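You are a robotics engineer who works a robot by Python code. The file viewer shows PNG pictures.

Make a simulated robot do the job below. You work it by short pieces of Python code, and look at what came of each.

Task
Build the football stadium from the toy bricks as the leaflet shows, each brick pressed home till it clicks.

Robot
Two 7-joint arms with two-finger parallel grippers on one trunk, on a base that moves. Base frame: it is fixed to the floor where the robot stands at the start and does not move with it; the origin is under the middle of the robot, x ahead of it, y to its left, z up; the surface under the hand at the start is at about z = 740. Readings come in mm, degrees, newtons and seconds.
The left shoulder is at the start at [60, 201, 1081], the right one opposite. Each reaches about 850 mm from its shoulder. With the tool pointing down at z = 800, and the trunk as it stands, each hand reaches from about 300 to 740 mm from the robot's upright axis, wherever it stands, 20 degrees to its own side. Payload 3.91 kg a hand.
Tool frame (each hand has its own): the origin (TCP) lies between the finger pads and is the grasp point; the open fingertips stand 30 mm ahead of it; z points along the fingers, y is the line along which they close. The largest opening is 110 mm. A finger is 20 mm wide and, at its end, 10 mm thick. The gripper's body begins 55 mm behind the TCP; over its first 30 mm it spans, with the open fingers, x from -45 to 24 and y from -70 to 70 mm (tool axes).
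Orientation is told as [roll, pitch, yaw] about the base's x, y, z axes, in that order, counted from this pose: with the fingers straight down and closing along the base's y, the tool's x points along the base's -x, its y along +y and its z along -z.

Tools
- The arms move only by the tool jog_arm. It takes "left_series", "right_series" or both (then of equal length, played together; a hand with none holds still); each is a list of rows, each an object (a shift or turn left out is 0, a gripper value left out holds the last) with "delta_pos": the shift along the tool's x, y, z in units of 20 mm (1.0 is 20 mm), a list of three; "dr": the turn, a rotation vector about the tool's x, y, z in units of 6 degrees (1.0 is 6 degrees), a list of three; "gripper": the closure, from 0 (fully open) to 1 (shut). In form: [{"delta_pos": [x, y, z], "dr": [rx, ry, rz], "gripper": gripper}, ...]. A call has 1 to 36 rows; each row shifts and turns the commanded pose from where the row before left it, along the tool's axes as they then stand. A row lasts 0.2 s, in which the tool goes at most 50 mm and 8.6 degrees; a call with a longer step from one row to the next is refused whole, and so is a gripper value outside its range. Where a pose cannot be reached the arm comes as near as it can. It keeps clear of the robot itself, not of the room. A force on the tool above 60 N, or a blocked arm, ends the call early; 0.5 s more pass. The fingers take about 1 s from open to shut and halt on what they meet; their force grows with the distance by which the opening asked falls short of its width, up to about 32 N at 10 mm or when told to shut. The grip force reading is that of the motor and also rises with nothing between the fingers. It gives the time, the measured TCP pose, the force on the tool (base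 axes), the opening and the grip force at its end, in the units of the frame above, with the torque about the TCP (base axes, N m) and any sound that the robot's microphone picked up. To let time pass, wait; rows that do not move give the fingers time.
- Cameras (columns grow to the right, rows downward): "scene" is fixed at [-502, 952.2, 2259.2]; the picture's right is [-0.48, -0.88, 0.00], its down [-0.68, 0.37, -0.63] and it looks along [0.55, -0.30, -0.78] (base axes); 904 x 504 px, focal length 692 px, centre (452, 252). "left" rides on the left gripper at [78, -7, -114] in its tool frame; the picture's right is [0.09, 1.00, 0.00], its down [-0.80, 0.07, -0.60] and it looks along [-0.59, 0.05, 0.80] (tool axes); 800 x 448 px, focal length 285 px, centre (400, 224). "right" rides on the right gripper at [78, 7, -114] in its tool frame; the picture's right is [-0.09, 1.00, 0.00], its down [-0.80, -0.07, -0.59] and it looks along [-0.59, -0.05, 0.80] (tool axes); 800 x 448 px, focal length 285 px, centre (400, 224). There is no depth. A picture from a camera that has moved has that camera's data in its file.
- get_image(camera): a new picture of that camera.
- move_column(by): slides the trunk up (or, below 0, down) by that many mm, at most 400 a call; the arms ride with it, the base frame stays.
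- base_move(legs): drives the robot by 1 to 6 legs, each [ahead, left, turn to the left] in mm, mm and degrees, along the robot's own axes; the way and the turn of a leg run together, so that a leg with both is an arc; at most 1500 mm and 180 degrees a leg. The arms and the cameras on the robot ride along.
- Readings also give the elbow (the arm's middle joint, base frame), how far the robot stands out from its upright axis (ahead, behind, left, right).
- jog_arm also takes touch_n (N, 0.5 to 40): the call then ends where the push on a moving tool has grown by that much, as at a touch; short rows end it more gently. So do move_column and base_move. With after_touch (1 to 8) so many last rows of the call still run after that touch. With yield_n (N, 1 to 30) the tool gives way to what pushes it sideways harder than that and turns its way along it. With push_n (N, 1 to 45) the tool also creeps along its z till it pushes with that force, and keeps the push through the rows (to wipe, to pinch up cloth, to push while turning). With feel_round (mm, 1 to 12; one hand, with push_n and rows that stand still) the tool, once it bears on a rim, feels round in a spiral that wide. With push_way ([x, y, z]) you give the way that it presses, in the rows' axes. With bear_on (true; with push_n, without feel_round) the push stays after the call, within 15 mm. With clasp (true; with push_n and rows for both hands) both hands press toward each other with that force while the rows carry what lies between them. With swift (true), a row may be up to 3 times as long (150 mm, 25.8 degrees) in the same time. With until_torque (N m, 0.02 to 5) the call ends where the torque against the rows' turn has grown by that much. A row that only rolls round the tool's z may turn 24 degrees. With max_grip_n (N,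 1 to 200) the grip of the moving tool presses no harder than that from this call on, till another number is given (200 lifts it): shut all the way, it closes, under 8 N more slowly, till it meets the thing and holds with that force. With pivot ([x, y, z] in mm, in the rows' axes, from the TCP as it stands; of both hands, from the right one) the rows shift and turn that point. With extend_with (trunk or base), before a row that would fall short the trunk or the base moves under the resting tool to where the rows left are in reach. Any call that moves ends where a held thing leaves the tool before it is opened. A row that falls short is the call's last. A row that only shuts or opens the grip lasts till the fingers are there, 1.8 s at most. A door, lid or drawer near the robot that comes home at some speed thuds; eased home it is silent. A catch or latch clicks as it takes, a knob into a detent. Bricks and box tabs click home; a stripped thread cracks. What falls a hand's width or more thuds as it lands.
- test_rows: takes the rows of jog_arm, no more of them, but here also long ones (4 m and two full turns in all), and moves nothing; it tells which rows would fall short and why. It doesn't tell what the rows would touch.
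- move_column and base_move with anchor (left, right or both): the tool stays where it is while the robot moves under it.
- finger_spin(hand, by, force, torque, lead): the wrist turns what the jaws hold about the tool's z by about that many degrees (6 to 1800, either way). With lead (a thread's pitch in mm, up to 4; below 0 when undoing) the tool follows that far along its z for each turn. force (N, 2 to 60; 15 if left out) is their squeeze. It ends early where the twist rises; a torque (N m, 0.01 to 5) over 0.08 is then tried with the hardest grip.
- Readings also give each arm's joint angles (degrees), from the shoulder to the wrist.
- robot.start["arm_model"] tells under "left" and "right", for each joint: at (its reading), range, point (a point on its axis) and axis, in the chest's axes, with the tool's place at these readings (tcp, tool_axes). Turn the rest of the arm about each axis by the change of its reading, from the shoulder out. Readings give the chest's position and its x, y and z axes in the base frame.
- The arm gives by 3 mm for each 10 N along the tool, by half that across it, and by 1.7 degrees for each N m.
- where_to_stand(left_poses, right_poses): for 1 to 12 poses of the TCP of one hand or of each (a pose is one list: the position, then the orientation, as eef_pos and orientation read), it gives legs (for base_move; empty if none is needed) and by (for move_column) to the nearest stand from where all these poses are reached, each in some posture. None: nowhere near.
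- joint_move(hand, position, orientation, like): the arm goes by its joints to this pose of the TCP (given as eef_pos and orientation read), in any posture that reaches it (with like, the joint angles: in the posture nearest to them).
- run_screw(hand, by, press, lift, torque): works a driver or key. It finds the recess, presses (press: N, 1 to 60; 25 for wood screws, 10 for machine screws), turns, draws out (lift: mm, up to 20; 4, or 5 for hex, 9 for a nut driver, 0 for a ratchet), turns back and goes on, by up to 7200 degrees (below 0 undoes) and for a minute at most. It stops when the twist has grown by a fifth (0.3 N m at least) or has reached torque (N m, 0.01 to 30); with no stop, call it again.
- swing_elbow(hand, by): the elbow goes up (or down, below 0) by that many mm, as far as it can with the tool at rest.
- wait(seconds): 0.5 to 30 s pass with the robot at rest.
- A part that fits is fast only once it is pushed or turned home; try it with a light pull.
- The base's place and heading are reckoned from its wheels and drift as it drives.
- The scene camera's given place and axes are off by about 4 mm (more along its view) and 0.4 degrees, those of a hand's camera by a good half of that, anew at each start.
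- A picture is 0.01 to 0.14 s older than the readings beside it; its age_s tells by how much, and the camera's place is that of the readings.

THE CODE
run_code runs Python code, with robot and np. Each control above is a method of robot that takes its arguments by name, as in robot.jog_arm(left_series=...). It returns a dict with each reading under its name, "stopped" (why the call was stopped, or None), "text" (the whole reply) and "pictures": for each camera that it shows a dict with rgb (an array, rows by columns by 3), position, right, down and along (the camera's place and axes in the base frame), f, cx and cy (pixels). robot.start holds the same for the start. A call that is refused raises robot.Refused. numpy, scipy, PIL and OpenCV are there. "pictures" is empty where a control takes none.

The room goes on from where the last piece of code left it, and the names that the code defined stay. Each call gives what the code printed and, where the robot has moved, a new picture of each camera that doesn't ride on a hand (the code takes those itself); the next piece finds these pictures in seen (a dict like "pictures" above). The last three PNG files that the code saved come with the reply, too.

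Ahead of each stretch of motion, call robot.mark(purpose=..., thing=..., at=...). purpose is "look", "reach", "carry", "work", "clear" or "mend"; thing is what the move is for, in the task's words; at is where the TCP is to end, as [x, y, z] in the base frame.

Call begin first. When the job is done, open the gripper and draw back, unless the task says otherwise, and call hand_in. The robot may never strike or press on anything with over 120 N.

Request:
begin()

```text
The code runs in /workdir/runs/start0.
time: 0.0
left_eef_pos: [355.1, 435.0, 1012.3]
left_orientation: [-0.1, 0.1, 0.0]
left_contact_force: [0.4, -0.5, 0.1]
left_moment: [-0.02, 0.03, 0.0]
left_width: 110.0
left_grip_force: 0.2
left_joint angles: [25.8, 9.2, -5.2, 104.6, -19.5, 57.2, -21.5]
left_elbow: [108.2, 336.8, 1388.1]
right_eef_pos: [446.1, -0.8, 981.8]
right_orientation: [-0.1, 0.0, 0.0]
right_contact_force: [0.8, 0.6, -1.5]
right_moment: [-0.01, -0.02, 0.01]
right_width: 110.1
right_grip_force: 0.0
right_joint angles: [-26.5, 41.5, 5.3, 93.6, -24.5, 58.1, 46.3]
right_elbow: [259.4, -194.7, 1354.3]
trunk travel left (down, up): [-525.0, 65.0]
robot x, y, heading: [-1.0, 0.3, -0.2]
stands out: [501.0, 287.0, 505.0, 294.0]
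chest position: [2.2, 0.8, 1081.4]
chest axes: [[1.0, 0.0, -0.0017], [0.0, 1.0, -0.001], [0.0017, 0.001, 1.0]]
at 0 s; pictures: scene
```

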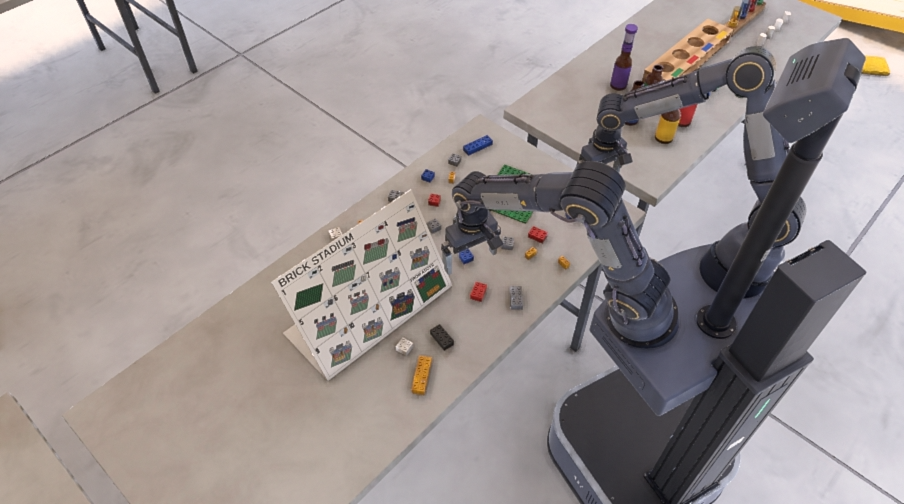

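```python
from PIL import Image
import cv2, json
print(robot.start.keys())
P={}
for c in ['left','right','scene']:
    r=robot.get_image(camera=c)
    p=r['pictures'][c]; P[c]=p
    print(c,{k:v for k,v in p.items() if k!='rgb'})
    im=Image.fromarray(p['rgb']); im=im.resize((im.width*2,im.height*2),Image.LANCZOS); im.save(f'{c}.png')
print(r['text'])
print(robot.start['arm_model'])
```

```text
dict_keys(['stopped', 'text', 'time', 'left_eef_pos', 'left_orientation', 'left_contact_force', 'left_moment', 'left_width', 'left_grip_force', 'left_joint angles', 'left_elbow', 'right_eef_pos', 'right_orientation', 'right_contact_force', 'right_moment', 'right_width', 'right_grip_force', 'right_joint angles', 'right_elbow', 'trunk travel left (down, up)', 'robot x, y, heading', 'stands out', 'chest position', 'chest axes', 'pictures', 'arm_model'])
left {'position': array([ 276.2,  427.3, 1124.6]), 'right': array([-8.90e-02,  9.96e-01, -5.00e-04]), 'down': array([0.8019, 0.072 , 0.5931]), 'along': array([ 0.5908,  0.0523, -0.8051]), 'f': 284.7, 'cx': 400.0, 'cy': 224.0, 'age_s': 0.032}
right {'position': array([ 367.1,    5.4, 1095.2]), 'right': array([ 0.0859,  0.9963, -0.0015]), 'down': array([ 0.8013, -0.0681,  0.5943]), 'along': array([ 0.592 , -0.0522, -0.8042]), 'f': 284.7, 'cx': 400.0, 'cy': 224.0, 'age_s': 0.029}
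scene {'position': array([-502. ,  952.2, 2259.2]), 'right': array([-0.4805, -0.877 ,  0.    ]), 'down': array([-0.6799,  0.3726, -0.6316]), 'along': array([ 0.5539, -0.3035, -0.7753]), 'f': 692.4, 'cx': 452.0, 'cy': 252.0, 'age_s': 0.022}
taken
{'left': {'at': [25.8, 9.17, -5.2, 104.64, -19.48, 57.16, -21.53], 'range': [[-129.0, 129.0], [-84.0, 118.0], [-147.0, 147.0], [2.0, 152.0], [-164.0, 164.0], [-115.0, 115.0], [-172.0, 172.0]], 'point': [[58.5, 145.3, -150.7], [58.2, 200.4, 0.5], [72.6, 241.2, 92.2], [106.2, 336.5, 306.1], [184.4, 367.4, 252.2], [350.5, 432.9, 137.6], [350.6, 433.0, 67.6]], 'axis': [[-0.0016, 0.342, 0.9397], [-0.4348, 0.846, -0.3086], [-0.142, -0.4028, -0.9042], [-0.5136, 0.8109, -0.2806], [-0.7828, -0.309, 0.5401], [-0.3671, 0.9302, 0.0001], [-0.0023, -0.001, 1.0]], 'slides': [False, False, False, False, False, False, False], 'tcp': [350.9, 433.1, -67.4], 'tool_axes': [[-1.0, 0.0, -0.0023], [0.0, 1.0, 0.001], [0.0023, 0.001, -1.0]]}, 'right': {'at': [-26.55, 41.53, 5.27, 93.59, -24.53, 58.15, 46.31], 'range': [[-129.0, 129.0], [-84.0, 118.0], [-147.0, 147.0], [2.0, 152.0], [-164.0, 164.0], [-115.0, 115.0], [-172.0, 172.0]], 'point': [[58.5, -147.1, -151.0], [58.2, -202.5, 0.1], [118.2, -200.3, 81.8], [258.2, -195.4, 272.5], [317.0, -134.0, 220.0], [441.8, -3.7, 108.5], [442.0, -3.6, 38.5]], 'axis': [[0.0016, 0.3438, -0.9391], [-0.4475, 0.84, 0.3068], [0.5918, 0.0209, 0.8058], [-0.5071, 0.7867, 0.352], [0.5883, 0.6145, -0.5257], [-0.7229, 0.691, -0.0012], [0.0025, 0.0009, -1.0]], 'slides': [False, False, False, False, False, False, False], 'tcp': [442.3, -3.5, -96.5], 'tool_axes': [[-1.0, 0.0004, -0.0025], [0.0004, 1.0, 0.0009], [0.0025, 0.0009, -1.0]]}}
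at 0 s; pictures: left.png, right.png, scene.png
```

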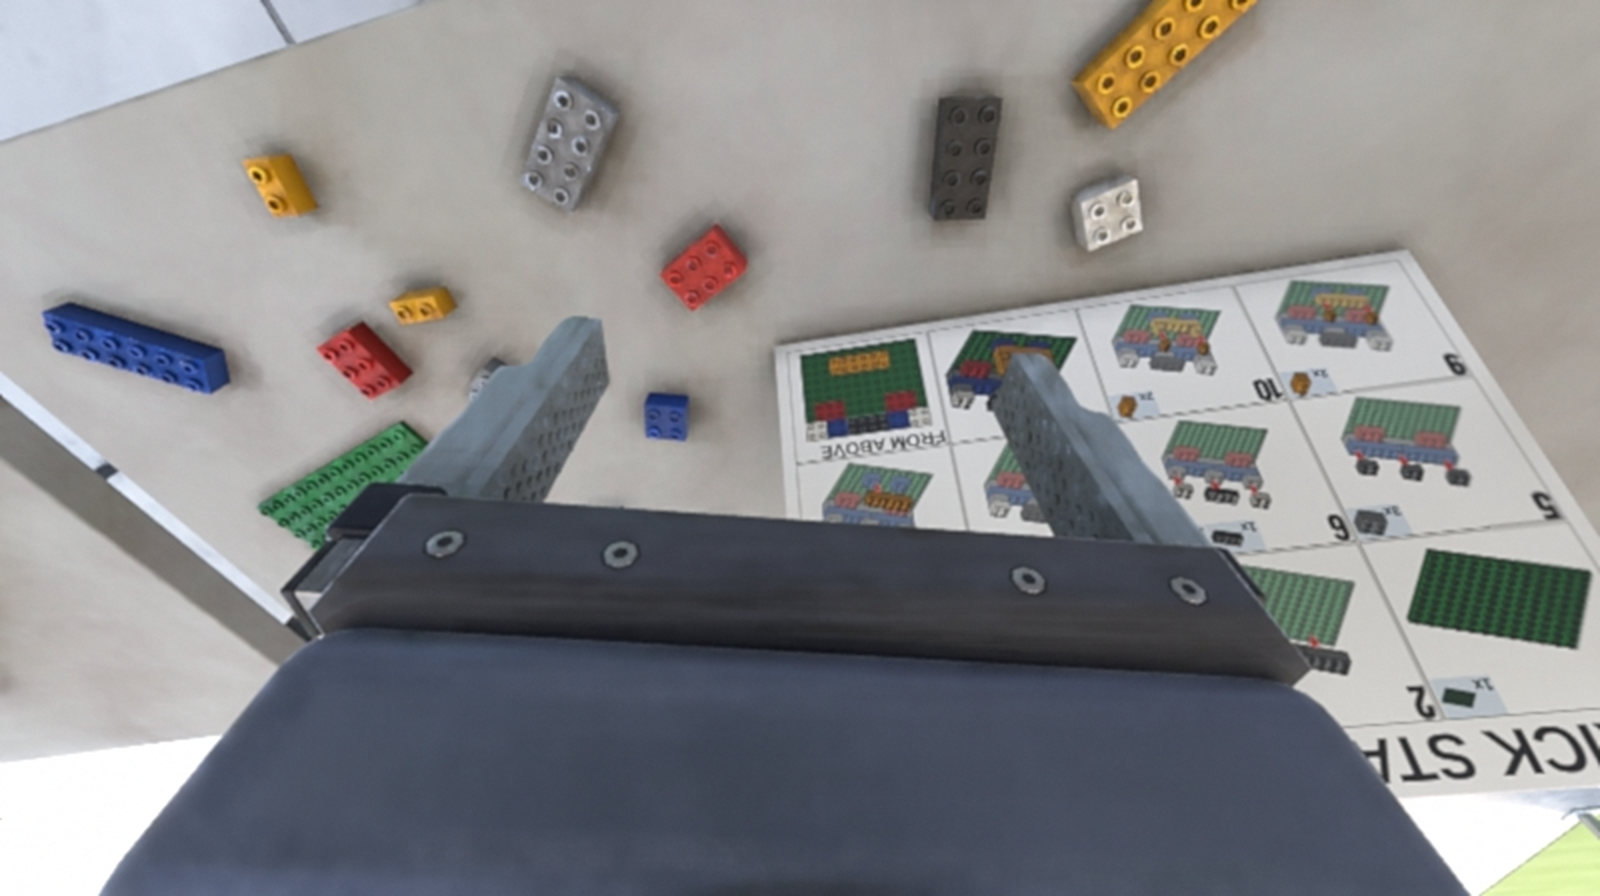

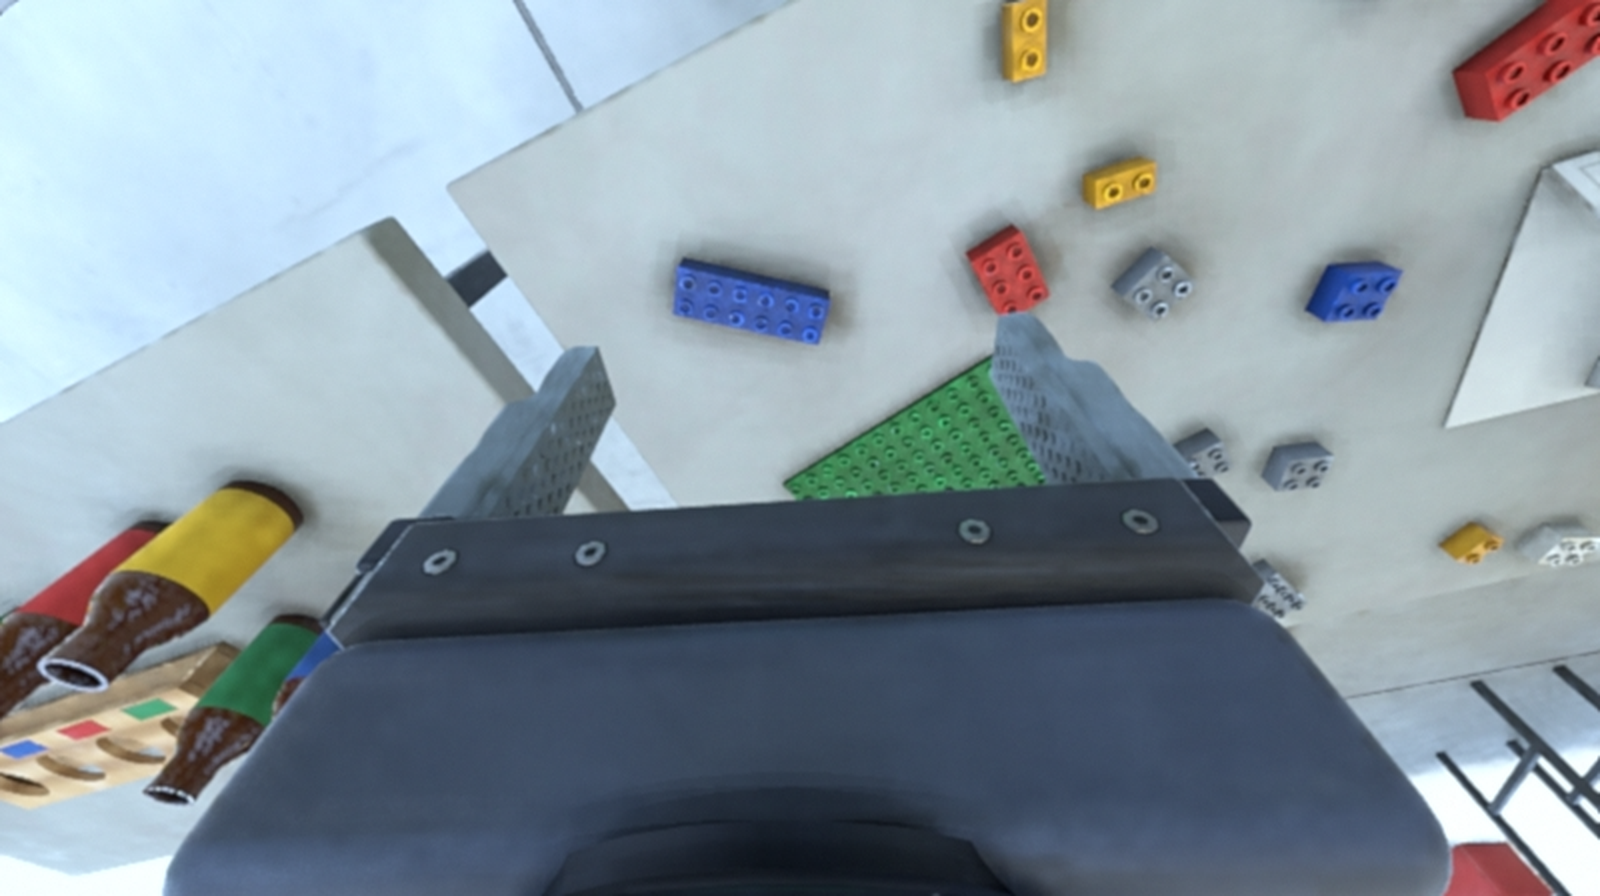

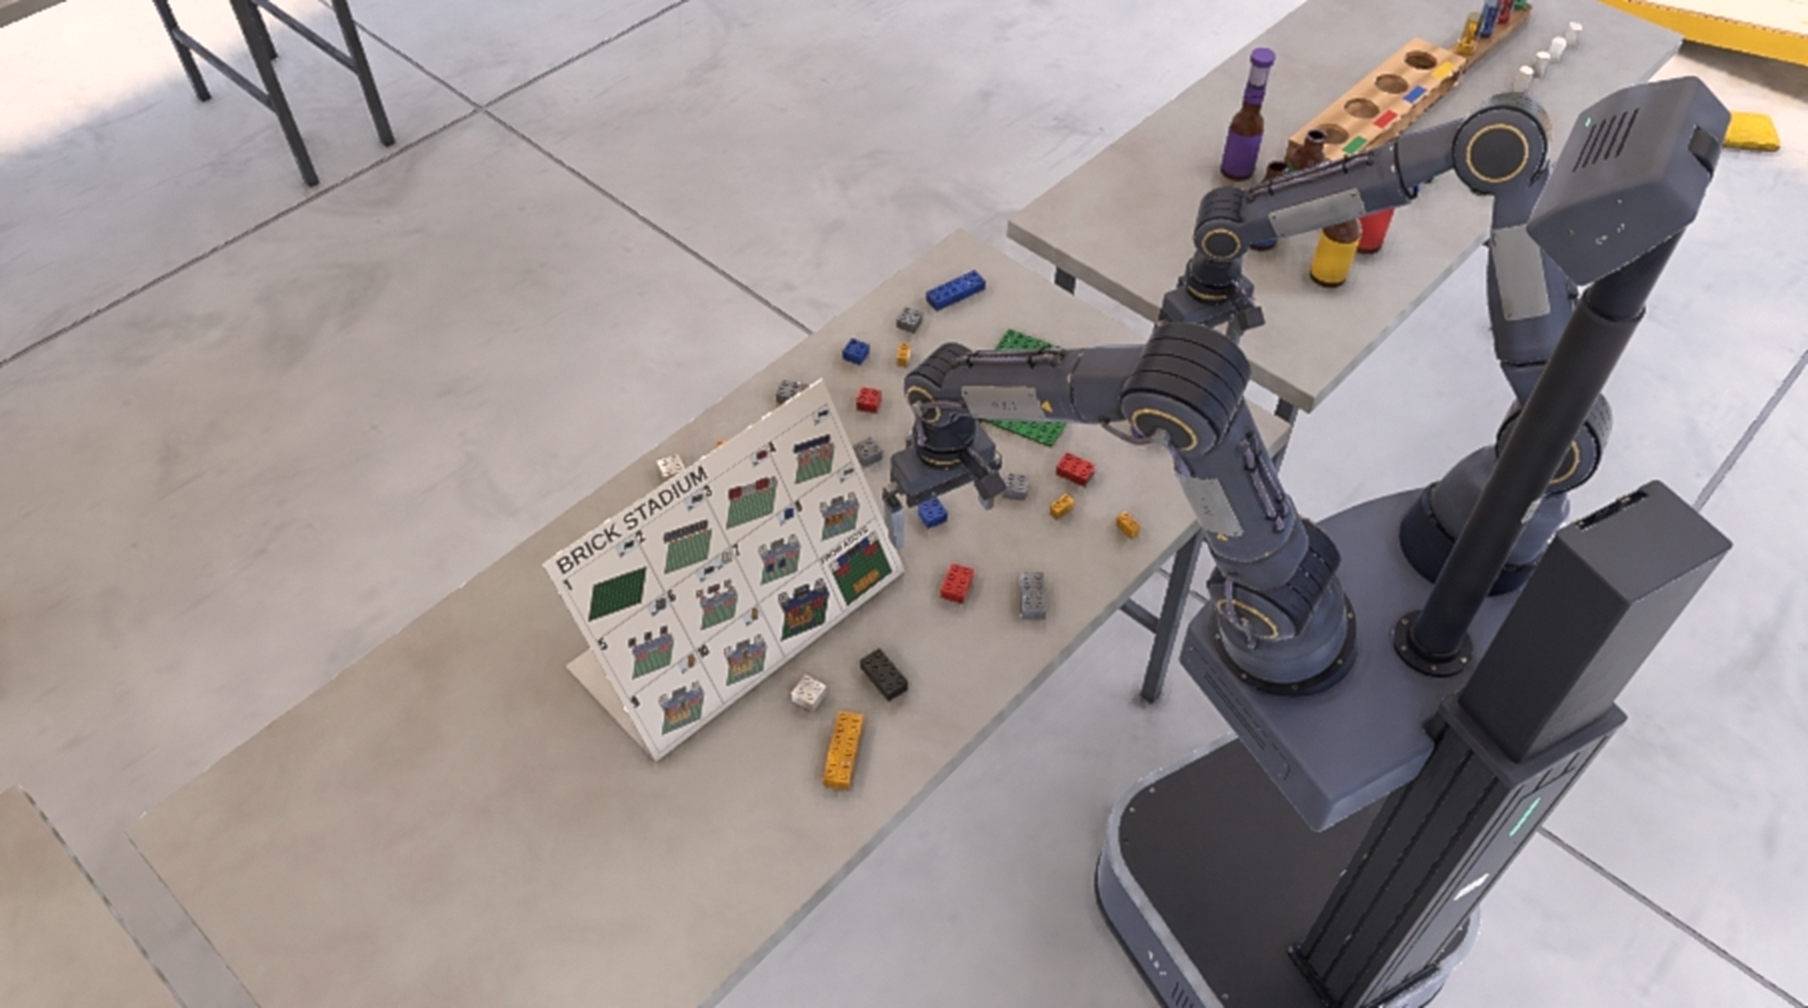

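```python
from scipy.spatial.transform import Rotation as Rot
def ray(p,u,v):
    d=p['along']+p['right']*(u-p['cx'])/p['f']+p['down']*(v-p['cy'])/p['f']
    return d/np.linalg.norm(d)
def onz(p,u,v,z):
    d=ray(p,u,v); o=np.array(p['position']); return o+d*(z-o[2])/d[2]
def proj(p,X):
    d=np.asarray(X,float)-p['position']
    M=np.array([p['right'],p['down'],p['along']]).T
    c=d@np.linalg.inv(M).T
    return np.stack([p['cx']+p['f']*c[...,0]/c[...,2],p['cy']+p['f']*c[...,1]/c[...,2]],-1)
def tri(obs):
    A=np.zeros((3,3));b=np.zeros(3)
    for p,u,v in obs:
        d=ray(p,u,v);M=np.eye(3)-np.outer(d,d);A+=M;b+=M@p['position']
    X=np.linalg.solve(A,b)
    return X,[np.round(proj(p,X)-[u,v],1) for p,u,v in obs]
def crop(p,box,s,name,rot=False):
    im=Image.fromarray(p['rgb']).crop(box); im=im.resize((int(im.width*s),int(im.height*s)),Image.LANCZOS)
    if rot: im=im.rotate(180)
    im.save(name)
S=P['scene'];L=P['left'];R=P['right']
print('BR',tri([(S,451.5,286),(L,388,173)]))
print('BL',tri([(S,328,379.5),(L,704,125)]))
for n,uv in dict(BL=(328,379.5),BR=(451.5,286),back=(283,332)).items(): print(n,onz(S,*uv,740))
crop(S,(260,175,470,390),6,'a.png')
crop(L,(370,110,800,420),4,'b.png',True)
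```

```text
BR (array([452.91147263, 427.58696208, 774.90285572]), [array([1. , 0.9]), array([0.8, 2.5])])
BL (array([357.60599728, 820.66157349, 762.53895671]), [array([1. , 1.3]), array([0.1, 3.2])])
BL [375.08546522 819.58729756 740.        ]
BR [479.36864262 416.0329289  740.        ]
back [559.34710731 869.11375553 740.        ]
at 0 s; pictures: a.png, b.png
```

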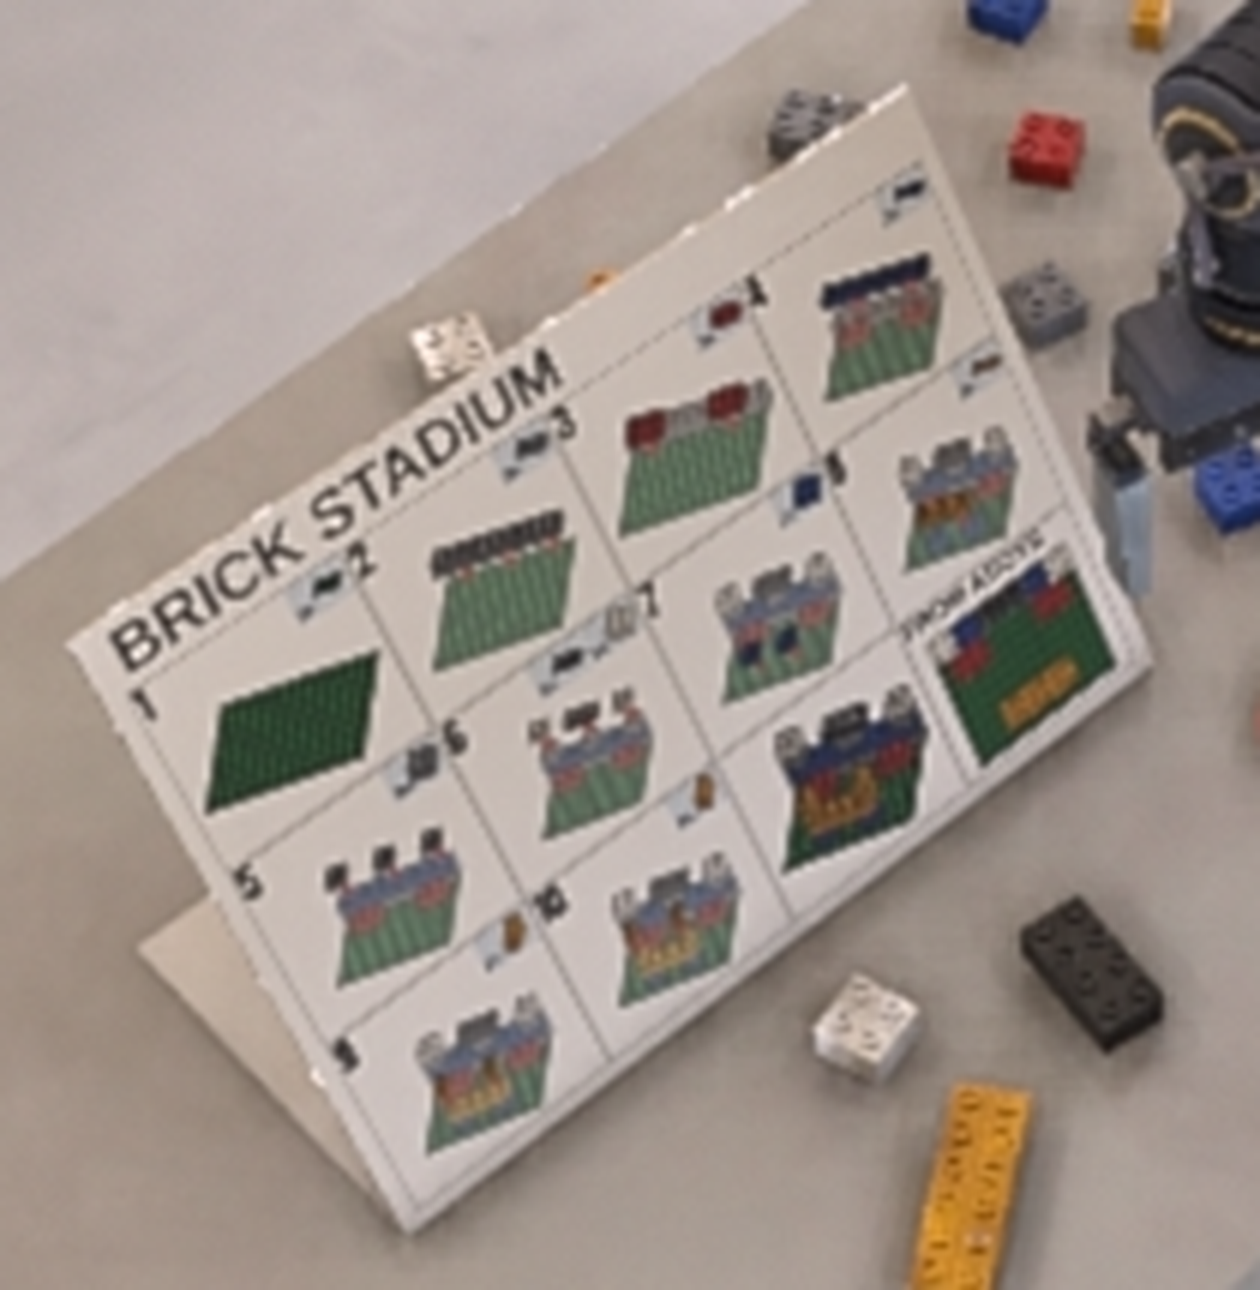

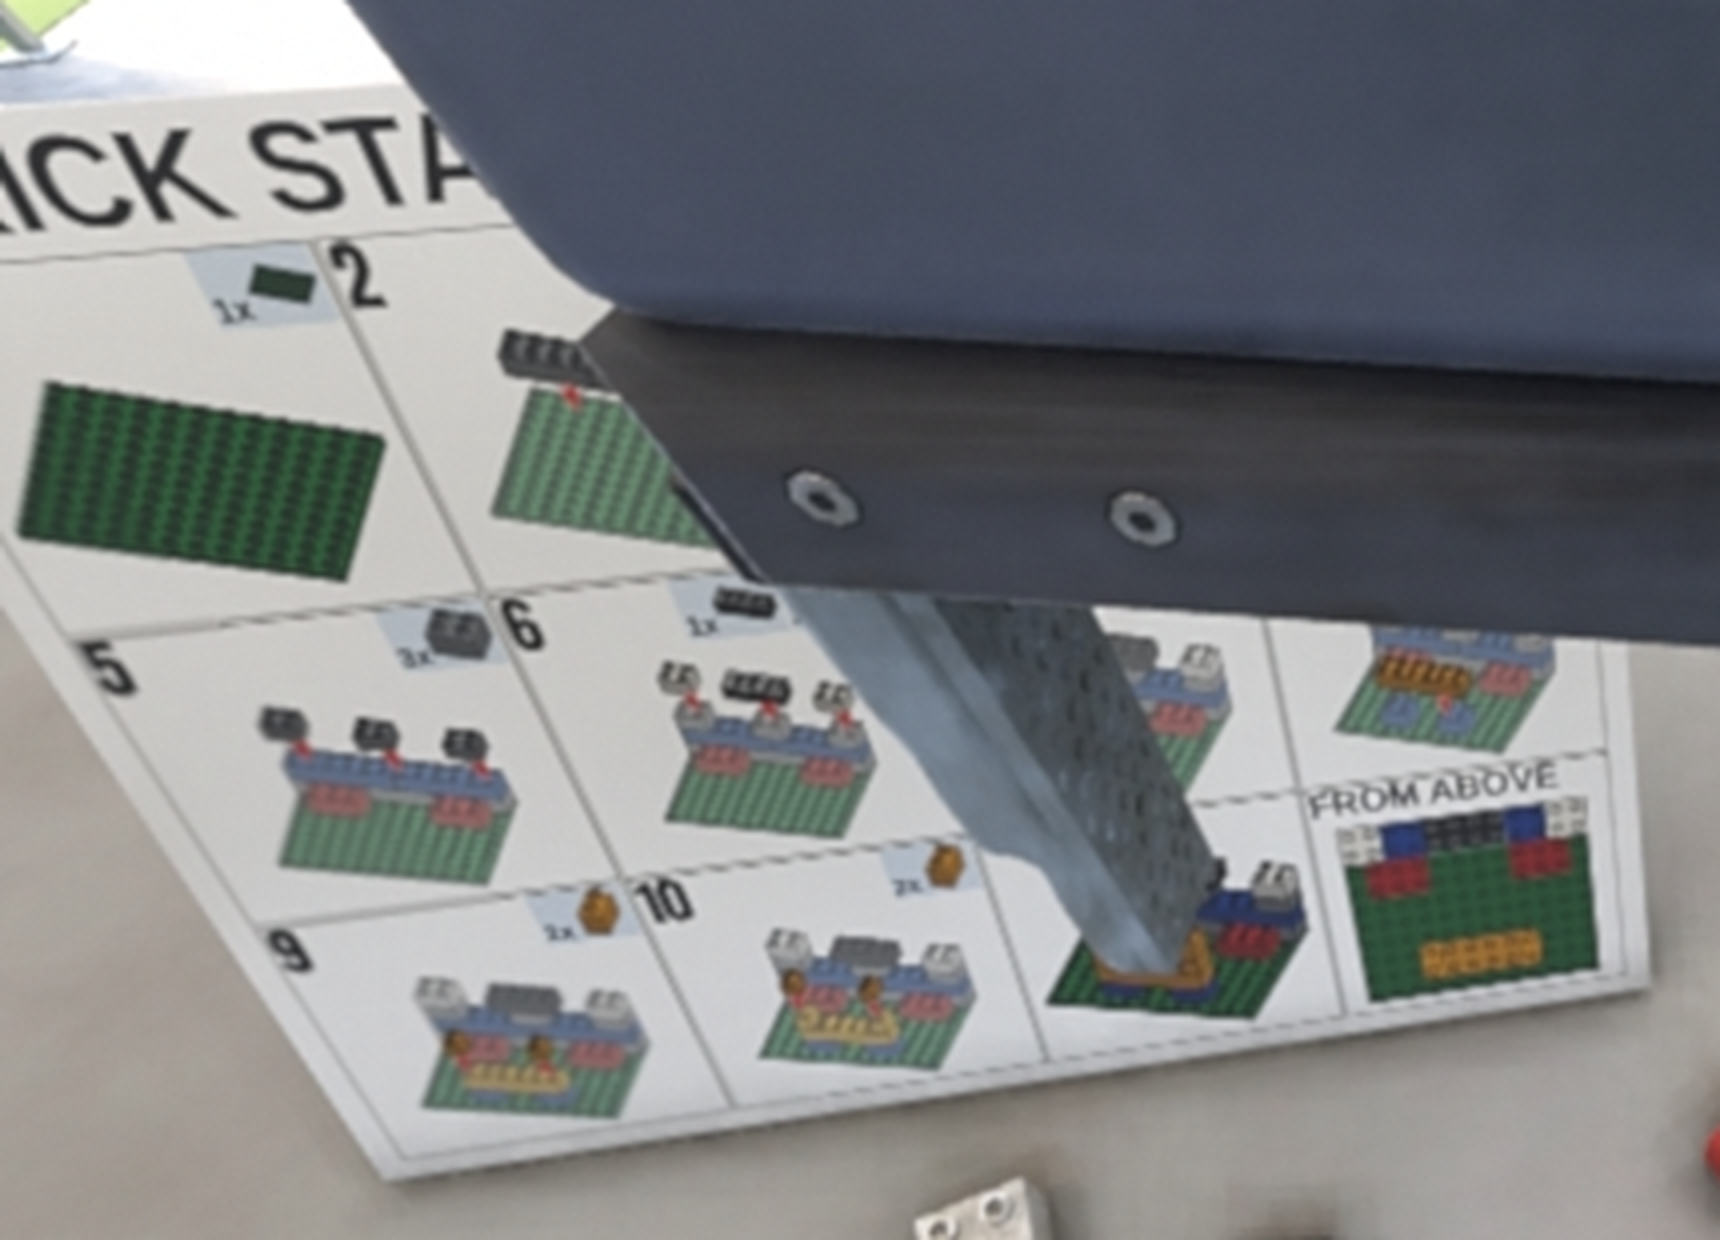

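```python
for n,obs in dict(
 blue22=[(L,333,208.5),(R,682,149),(S,466.5,255)],
 red23=[(L,178,181),(R,504.5,138),(S,537,232.5)],
 yel=[(L,209,154.5),(R,563,93.5),(S,530.5,251.5)],
 red23b=[(L,351,135),(S,479,290)],
 black=[(L,483,80),(S,441.5,335)],
 white=[(L,556,108),(S,404,344.5)],
 platecorner=[(L,129.5,254),(R,392,242.5)],
 tablecorner=[(R,223.5,93.5),(S,645,211)],
 s56=[(S,260+443/6,175+727/6),(L,800-483/4,420-598/4)],
 ).items():
    print(n,tri(obs))
```

```text
blue22 (array([531.71115082, 340.57008367, 758.80117537]), [array([-3.3,  3.7]), array([1.1, 1.2]), array([-0.2,  3.1])])
red23 (array([502.94032937, 121.49618948, 759.15746122]), [array([-2.2,  3.7]), array([1.1, 4.4]), array([1.2, 3.6])])
yel (array([455.52547633, 177.84450082, 760.44723776]), [array([-3.8,  3. ]), array([0.9, 3.1]), array([0.2, 3. ])])
red23b (array([391.54696753, 382.01043106, 804.59901235]), [array([0.4, 0.5]), array([0.3, 0.1])])
black (array([328.10923297, 524.34304539, 781.50204788]), [array([1.2, 2.7]), array([1.1, 0.6])])
white (array([350.74922164, 618.41654558, 776.4076884 ]), [array([0.6, 2.8]), array([1. , 0.9])])
platecorner (array([669.81279416, -34.03337717, 737.28183463]), [array([-0. , -1.2]), array([0.2, 1.3])])
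tablecorner (array([ 415.12757121, -179.86301569,  788.94859664]), [array([-3.7, -0.5]), array([-1. ,  0.4])])
s56 (array([469.47491761, 738.57280327, 914.93166993]), [array([0.5, 1.7]), array([-0.6,  3.9])])
at 0 s; pictures: none, as the robot has not moved
```

```python
from scipy.optimize import least_squares
def leaf(x):
    bl=np.array([x[0],x[1],x[6]]); a=np.radians(x[2]); t=np.radians(x[3])
    u=np.array([np.sin(a),-np.cos(a),0]); b=np.array([np.cos(a),np.sin(a),0]); v=b*np.cos(t)+np.array([0,0,1])*np.sin(t)
    return bl,u,v,x[4],x[5]
def res(x):
    bl,u,v,w,h=leaf(x)
    C=np.array([bl,bl+w*u,bl+w*u+h*v,bl+h*v])
    r=list((proj(S,C)-np.array([[328,379.5],[451.5,286],[411,190],[271.5,282]])).ravel())
    r+=list((proj(L,C[:2])-np.array([[704,125],[388,173]])).ravel()*0.5)
    return r+[(x[6]-743)*0.3]
o=least_squares(res,[375,820,14,60,420,297,743]); print(o.x,np.round(o.fun,1))
bl,lu,lv,lw,lh=leaf(o.x); ln=np.cross(lu,lv); print(bl,bl+lw*lu,bl+lh*lv,bl+lw*lu+lh*lv,ln)
```

```text
[358.87242274 824.11008957  14.76304474  61.15252626 413.65149528
 303.59714679 755.00731274] [-0.   3.   0.1  1.8 -0.   0.1  0.  -0.1 -1.5  1.3 -0.9  1.6  3.6]
[358.87242274 824.11008957 755.00731274] [464.27997059 424.11407908 755.00731274] [ 500.51626394  861.43628677 1020.9302429 ] [ 605.9238118   461.44027629 1020.9302429 ] [-0.84699172 -0.22320053  0.48247959]
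at 0 s; pictures: none, as the robot has not moved
```

```python
R0=np.diag([-1.,1,-1])
def ori2R(o): return Rot.from_euler('xyz',o,degrees=True).as_matrix()@R0
def R2ori(R): return Rot.from_matrix(R@R0).as_euler('xyz',degrees=True)
def Ry_(yaw): return ori2R([0,0,yaw])
ST=dict(robot.start)
def upd(r):
    for k,v in r.items():
        if k not in('pictures',): ST[k]=v
    return r
def pose(h): return np.array(ST[h+'_eef_pos'],float),ori2R(ST[h+'_orientation'])
CMD={h:pose(h) for h in('left','right')}
def dense(p0,R0_,wps,blend=40):
    # wps: list of (pos,R); returns dense list of pos, rotations with rounded corners
    from scipy.spatial.transform import Slerp
    Ps=[np.array(p0,float)]+[np.array(w[0],float) for w in wps]; Rs=[R0_]+[w[1] for w in wps]
    seg=[max(np.linalg.norm(Ps[i+1]-Ps[i]),Rot.from_matrix(Rs[i].T@Rs[i+1]).magnitude()*180/np.pi*5.3,1e-3) for i in range(len(wps))]
    s=np.r_[0,np.cumsum(seg)]; sl=Slerp(s,Rot.from_matrix(np.array(Rs)))
    Pa=np.array(Ps)
    lin=lambda t: np.array([np.interp(t,s,Pa[:,k]) for k in range(3)])
    def f(t):
        t=min(max(t,0),s[-1])
        for i in range(1,len(s)-1):
            b=min(blend,seg[i-1]*0.5,seg[i]*0.5)
            if abs(t-s[i])<b:
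                w=(t-s[i]+b)/(2*b)
                return (1-w)**2*lin(s[i]-b)+2*w*(1-w)*Pa[i]+w*w*lin(s[i]+b), sl(t).as_matrix()
        return lin(t),sl(t).as_matrix()
    return f,s
def profile(T,vmax,acc):
    n=1
    while True:
        v=np.minimum(vmax,acc*np.minimum(np.arange(1,n+1),np.arange(n,0,-1))-acc*0.4)
        if v.sum()>=T: break
        n+=1
    return np.cumsum(v)*T/v.sum()
def plan(h,wps,vmax=42,acc=14,blend=40,grip=None,gfrom=0.0,start=None):
    p,Rm=start if start is not None else CMD[h]
    f,s=dense(p,Rm,wps,blend); rows=[]
    for t in profile(s[-1],vmax,acc):
        q,Q=f(t)
        row={'delta_pos':[float(x) for x in Rm.T@(q-p)/20],'dr':[float(x) for x in Rot.from_matrix(Rm.T@Q).as_rotvec(degrees=True)/6]}
        if grip is not None and t>=gfrom*s[-1]: row['gripper']=float(np.clip(1-grip/110,0,1))
        rows.append(row); p,Rm=q,Q
    return rows,(p,Rm)
def show(r,h):
    print(h,'t',r.get('time'),'pos',r[h+'_eef_pos'],'ori',r[h+'_orientation'],'F',r[h+'_contact_force'],'M',r[h+'_moment'],'w',r[h+'_width'],'g',r[h+'_grip_force'],'stop:',r['stopped'])
    known=('time:','left_','right_','trunk travel','robot x','stands out','chest')
    ex=[l for l in r['text'].split('\n') if not l.startswith(known)]
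    if ex: print('   ',ex)
def go(h,wps,kw={},**k):
    rows,end=plan(h,wps,**k)
    for i in range(0,len(rows),36):
        r=upd(robot.jog_arm(**{h+'_series':rows[i:i+36]},**kw))
        if r['stopped']: break
    CMD[h]=end if not r['stopped'] else pose(h)
    show(r,h); return r
def test(h,wps,**k):
    rows,end=plan(h,wps,**k); print(len(rows),robot.test_rows(**{h+'_series':rows[:36]})['text'])
IM=[]
def snap(c,name=None,s=2,rot=True):
    r=robot.get_image(camera=c); p=dict(r['pictures'][c]); p['cam']=c
    if c!='scene': p['tool']=pose(c)
    IM.append(p)
    if name:
        im=Image.fromarray(p['rgb']); im=im.resize((int(im.width*s),int(im.height*s)),Image.LANCZOS)
        (im.rotate(180) if rot and c!='scene' else im).save(name)
    return p
for c in P: P[c]['cam']=c
P['left']['tool']=pose('left');P['right']['tool']=pose('right')
def leafpose(u,v,d,pitch=42):
    Rm=ori2R([0,-pitch,14.8]); cam=bl+u*lu+v*lv+d*ln
    return cam-Rm@np.array([78,-7,-114]),Rm
w=leafpose(207,195,200); print(w)
for loc in ([0,55,30],[0,-55,30],[-45,0,-55]): print((w[0]+w[1]@np.array(loc)-bl)@ln)
test('left',[w])
```

```text
(array([461.20411887, 644.33842301, 989.77881466]), array([[-7.18489798e-01, -2.55445758e-01,  6.46931120e-01],
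       [-1.89833193e-01,  9.66823389e-01,  1.70926575e-01],
       [-6.69130606e-01,  1.38777878e-17, -7.43144825e-01]]))
38.41511012728842
38.3529653823683
103.91537683989301
9 every row is in reach
at 0 s; pictures: scene
```

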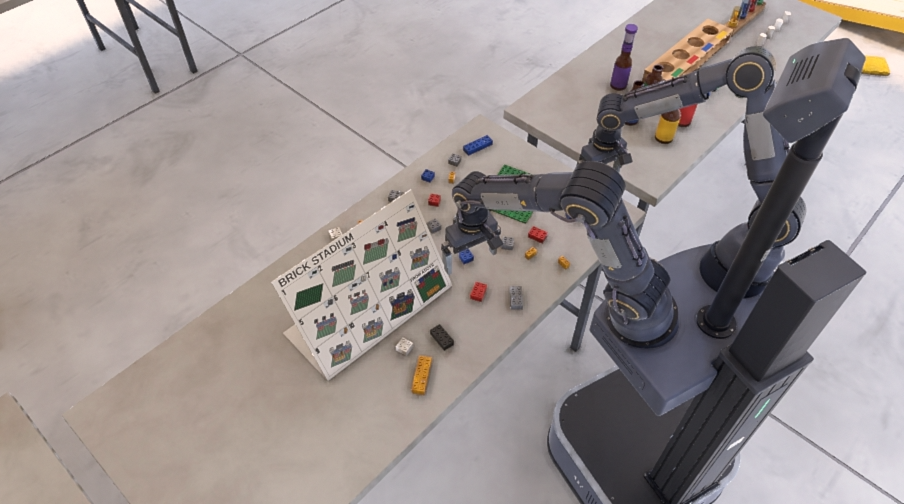

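```python
w=leafpose(225,200,200)
robot.mark(purpose='look',thing='leaflet',at=[float(x) for x in w[0]])
r=go('left',[w]); print(w[0],R2ori(w[1]))
A1=snap('left','a.png')
def rect(p,u0,u1,v0,v1,s,name):
    U,V=np.meshgrid(np.arange(u0,u1,1/s),np.arange(v1,v0,-1/s))
    X=bl+U[...,None]*lu+V[...,None]*lv
    uv=proj(p,X).astype(np.float32)-0.5
    im=cv2.remap(p['rgb'],uv[...,0],uv[...,1],cv2.INTER_LANCZOS4)
    if name: Image.fromarray(im).save(name)
    return im
rect(A1,-10,424,90,304,4,'b.png');
```

```text
left t 3.0 pos [466.1, 627.4, 994.9] ori [0.0, -42.1, 14.8] F [0.1, 0.4, 0.3] M [-0.01, 0.03, 0.0] w 110.0 g 0.0 stop: None
    ["left joints allow a turn about the tool's z of: [170.0, -260.0]"]
[468.12367665 627.54737229 994.15835071] [-3.18055468e-15 -4.20000000e+01  1.48000000e+01]
at 3 s; pictures: scene, a.png, b.png
```

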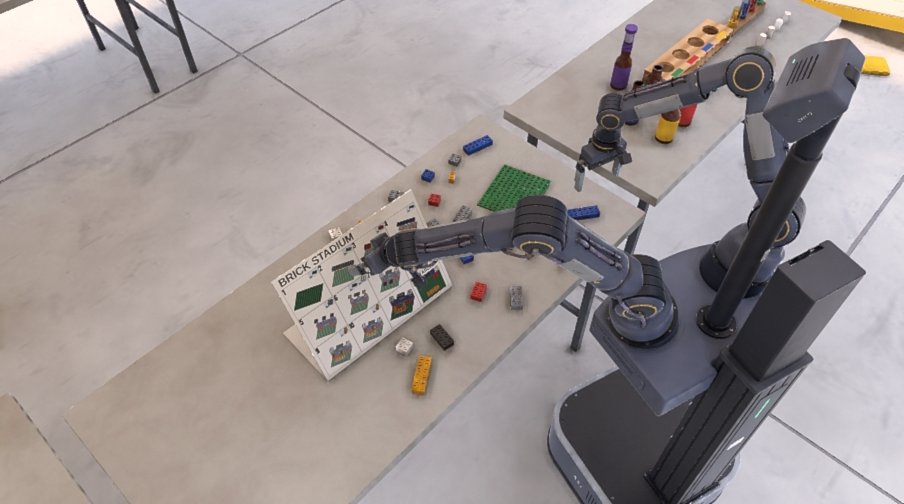

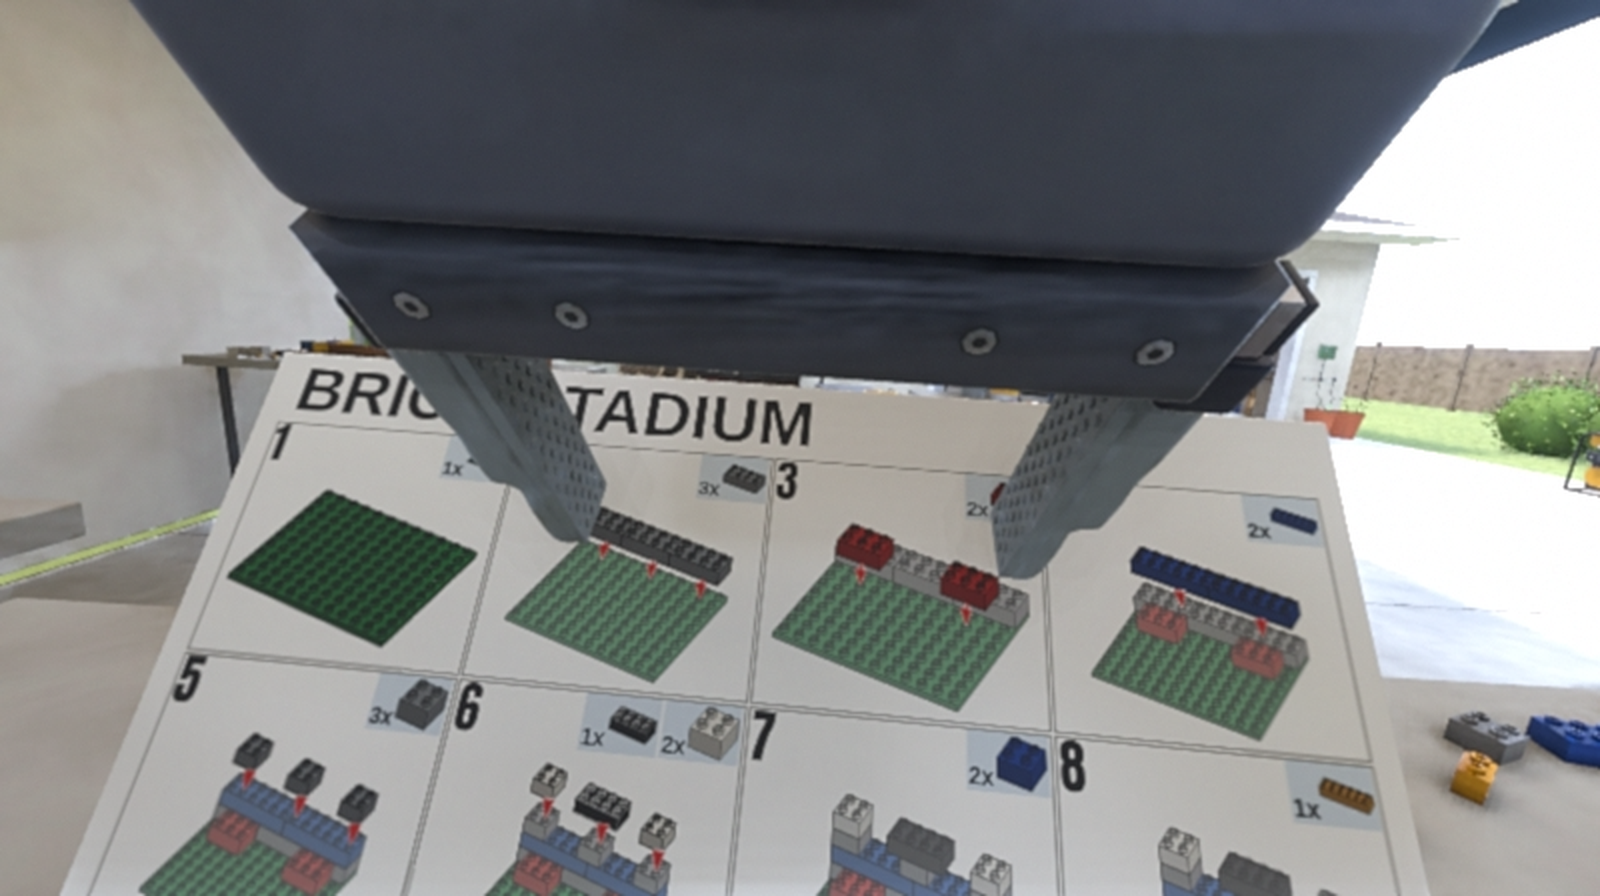

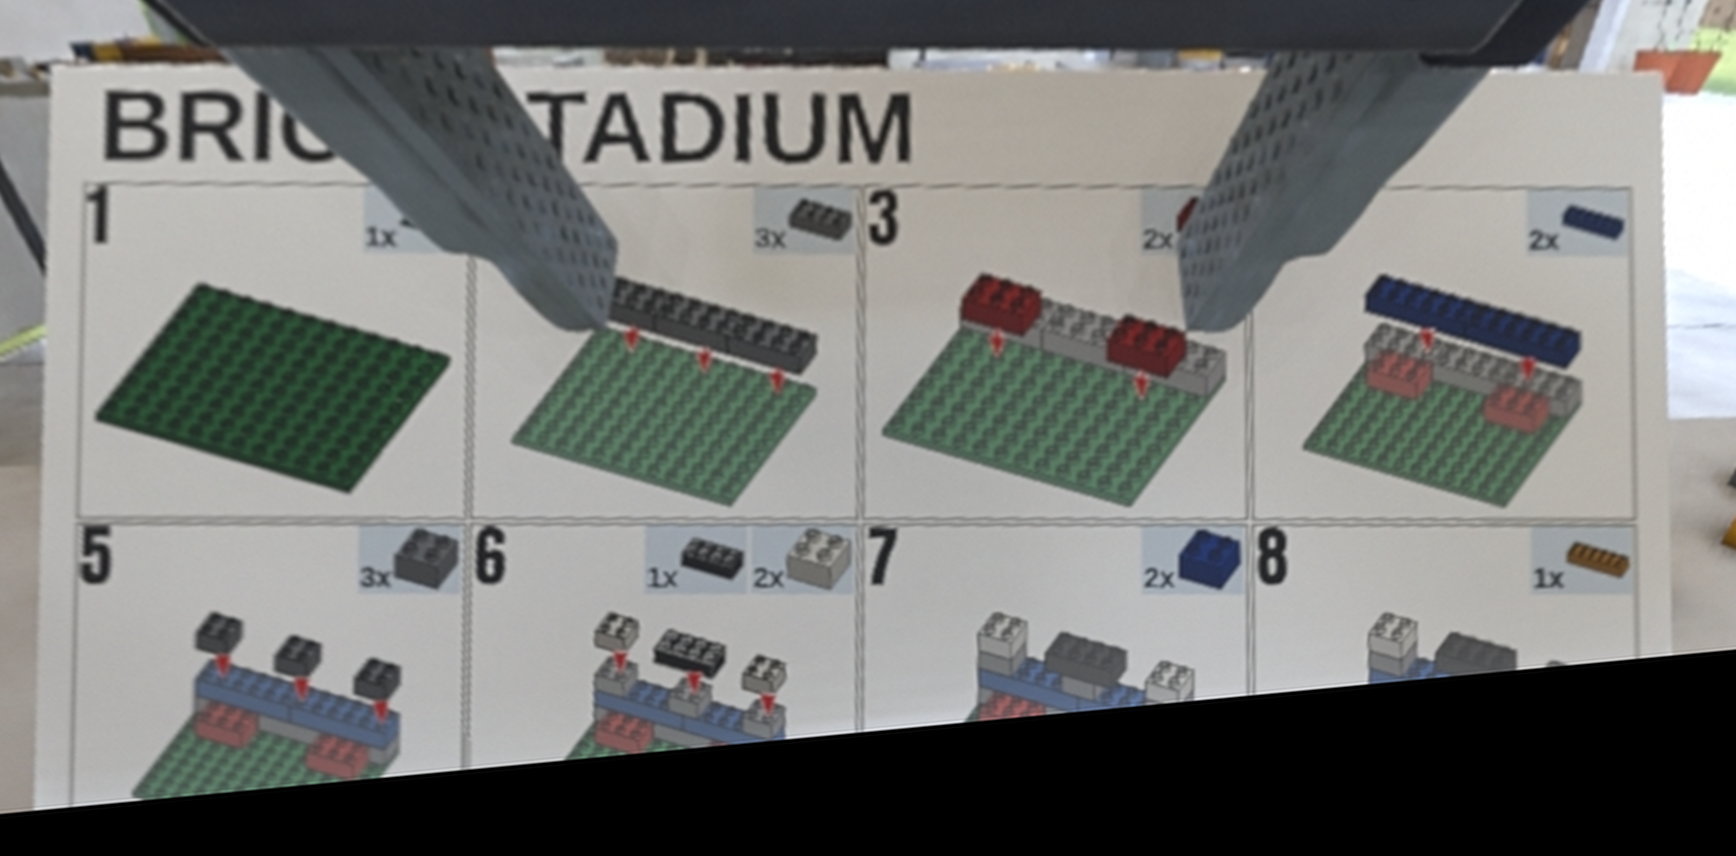

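```python
seen1=dict(seen['scene']); seen1['cam']='scene'
w=leafpose(250,135,195)
robot.mark(purpose='look',thing='leaflet',at=[float(x) for x in w[0]])
r=go('left',[w]); A2=snap('left')
w=leafpose(260,62,192)
robot.mark(purpose='look',thing='leaflet',at=[float(x) for x in w[0]])
r=go('left',[w]); A3=snap('left','a.png')
rect(A2,-10,424,60,200,4,'b.png');rect(A3,-10,424,-10,130,4,'c.png');
```

```text
left t 4.3 pos [447.2, 596.5, 936.7] ori [0.0, -42.1, 14.9] F [0.2, -0.1, 1.5] M [0.01, 0.02, -0.01] w 110.0 g 0.1 stop: None
    ["left joints allow a turn about the tool's z of: [180.0, -280.0]"]
left t 5.8 pos [419.4, 577.8, 869.6] ori [0.0, -42.1, 14.8] F [0.6, -0.3, 0.8] M [0.01, 0.02, 0.01] w 110.0 g 0.0 stop: None
    ["left joints allow a turn about the tool's z of: [210.0, -360.0]"]
at 6 s; pictures: scene, a.png, b.png, c.png
```

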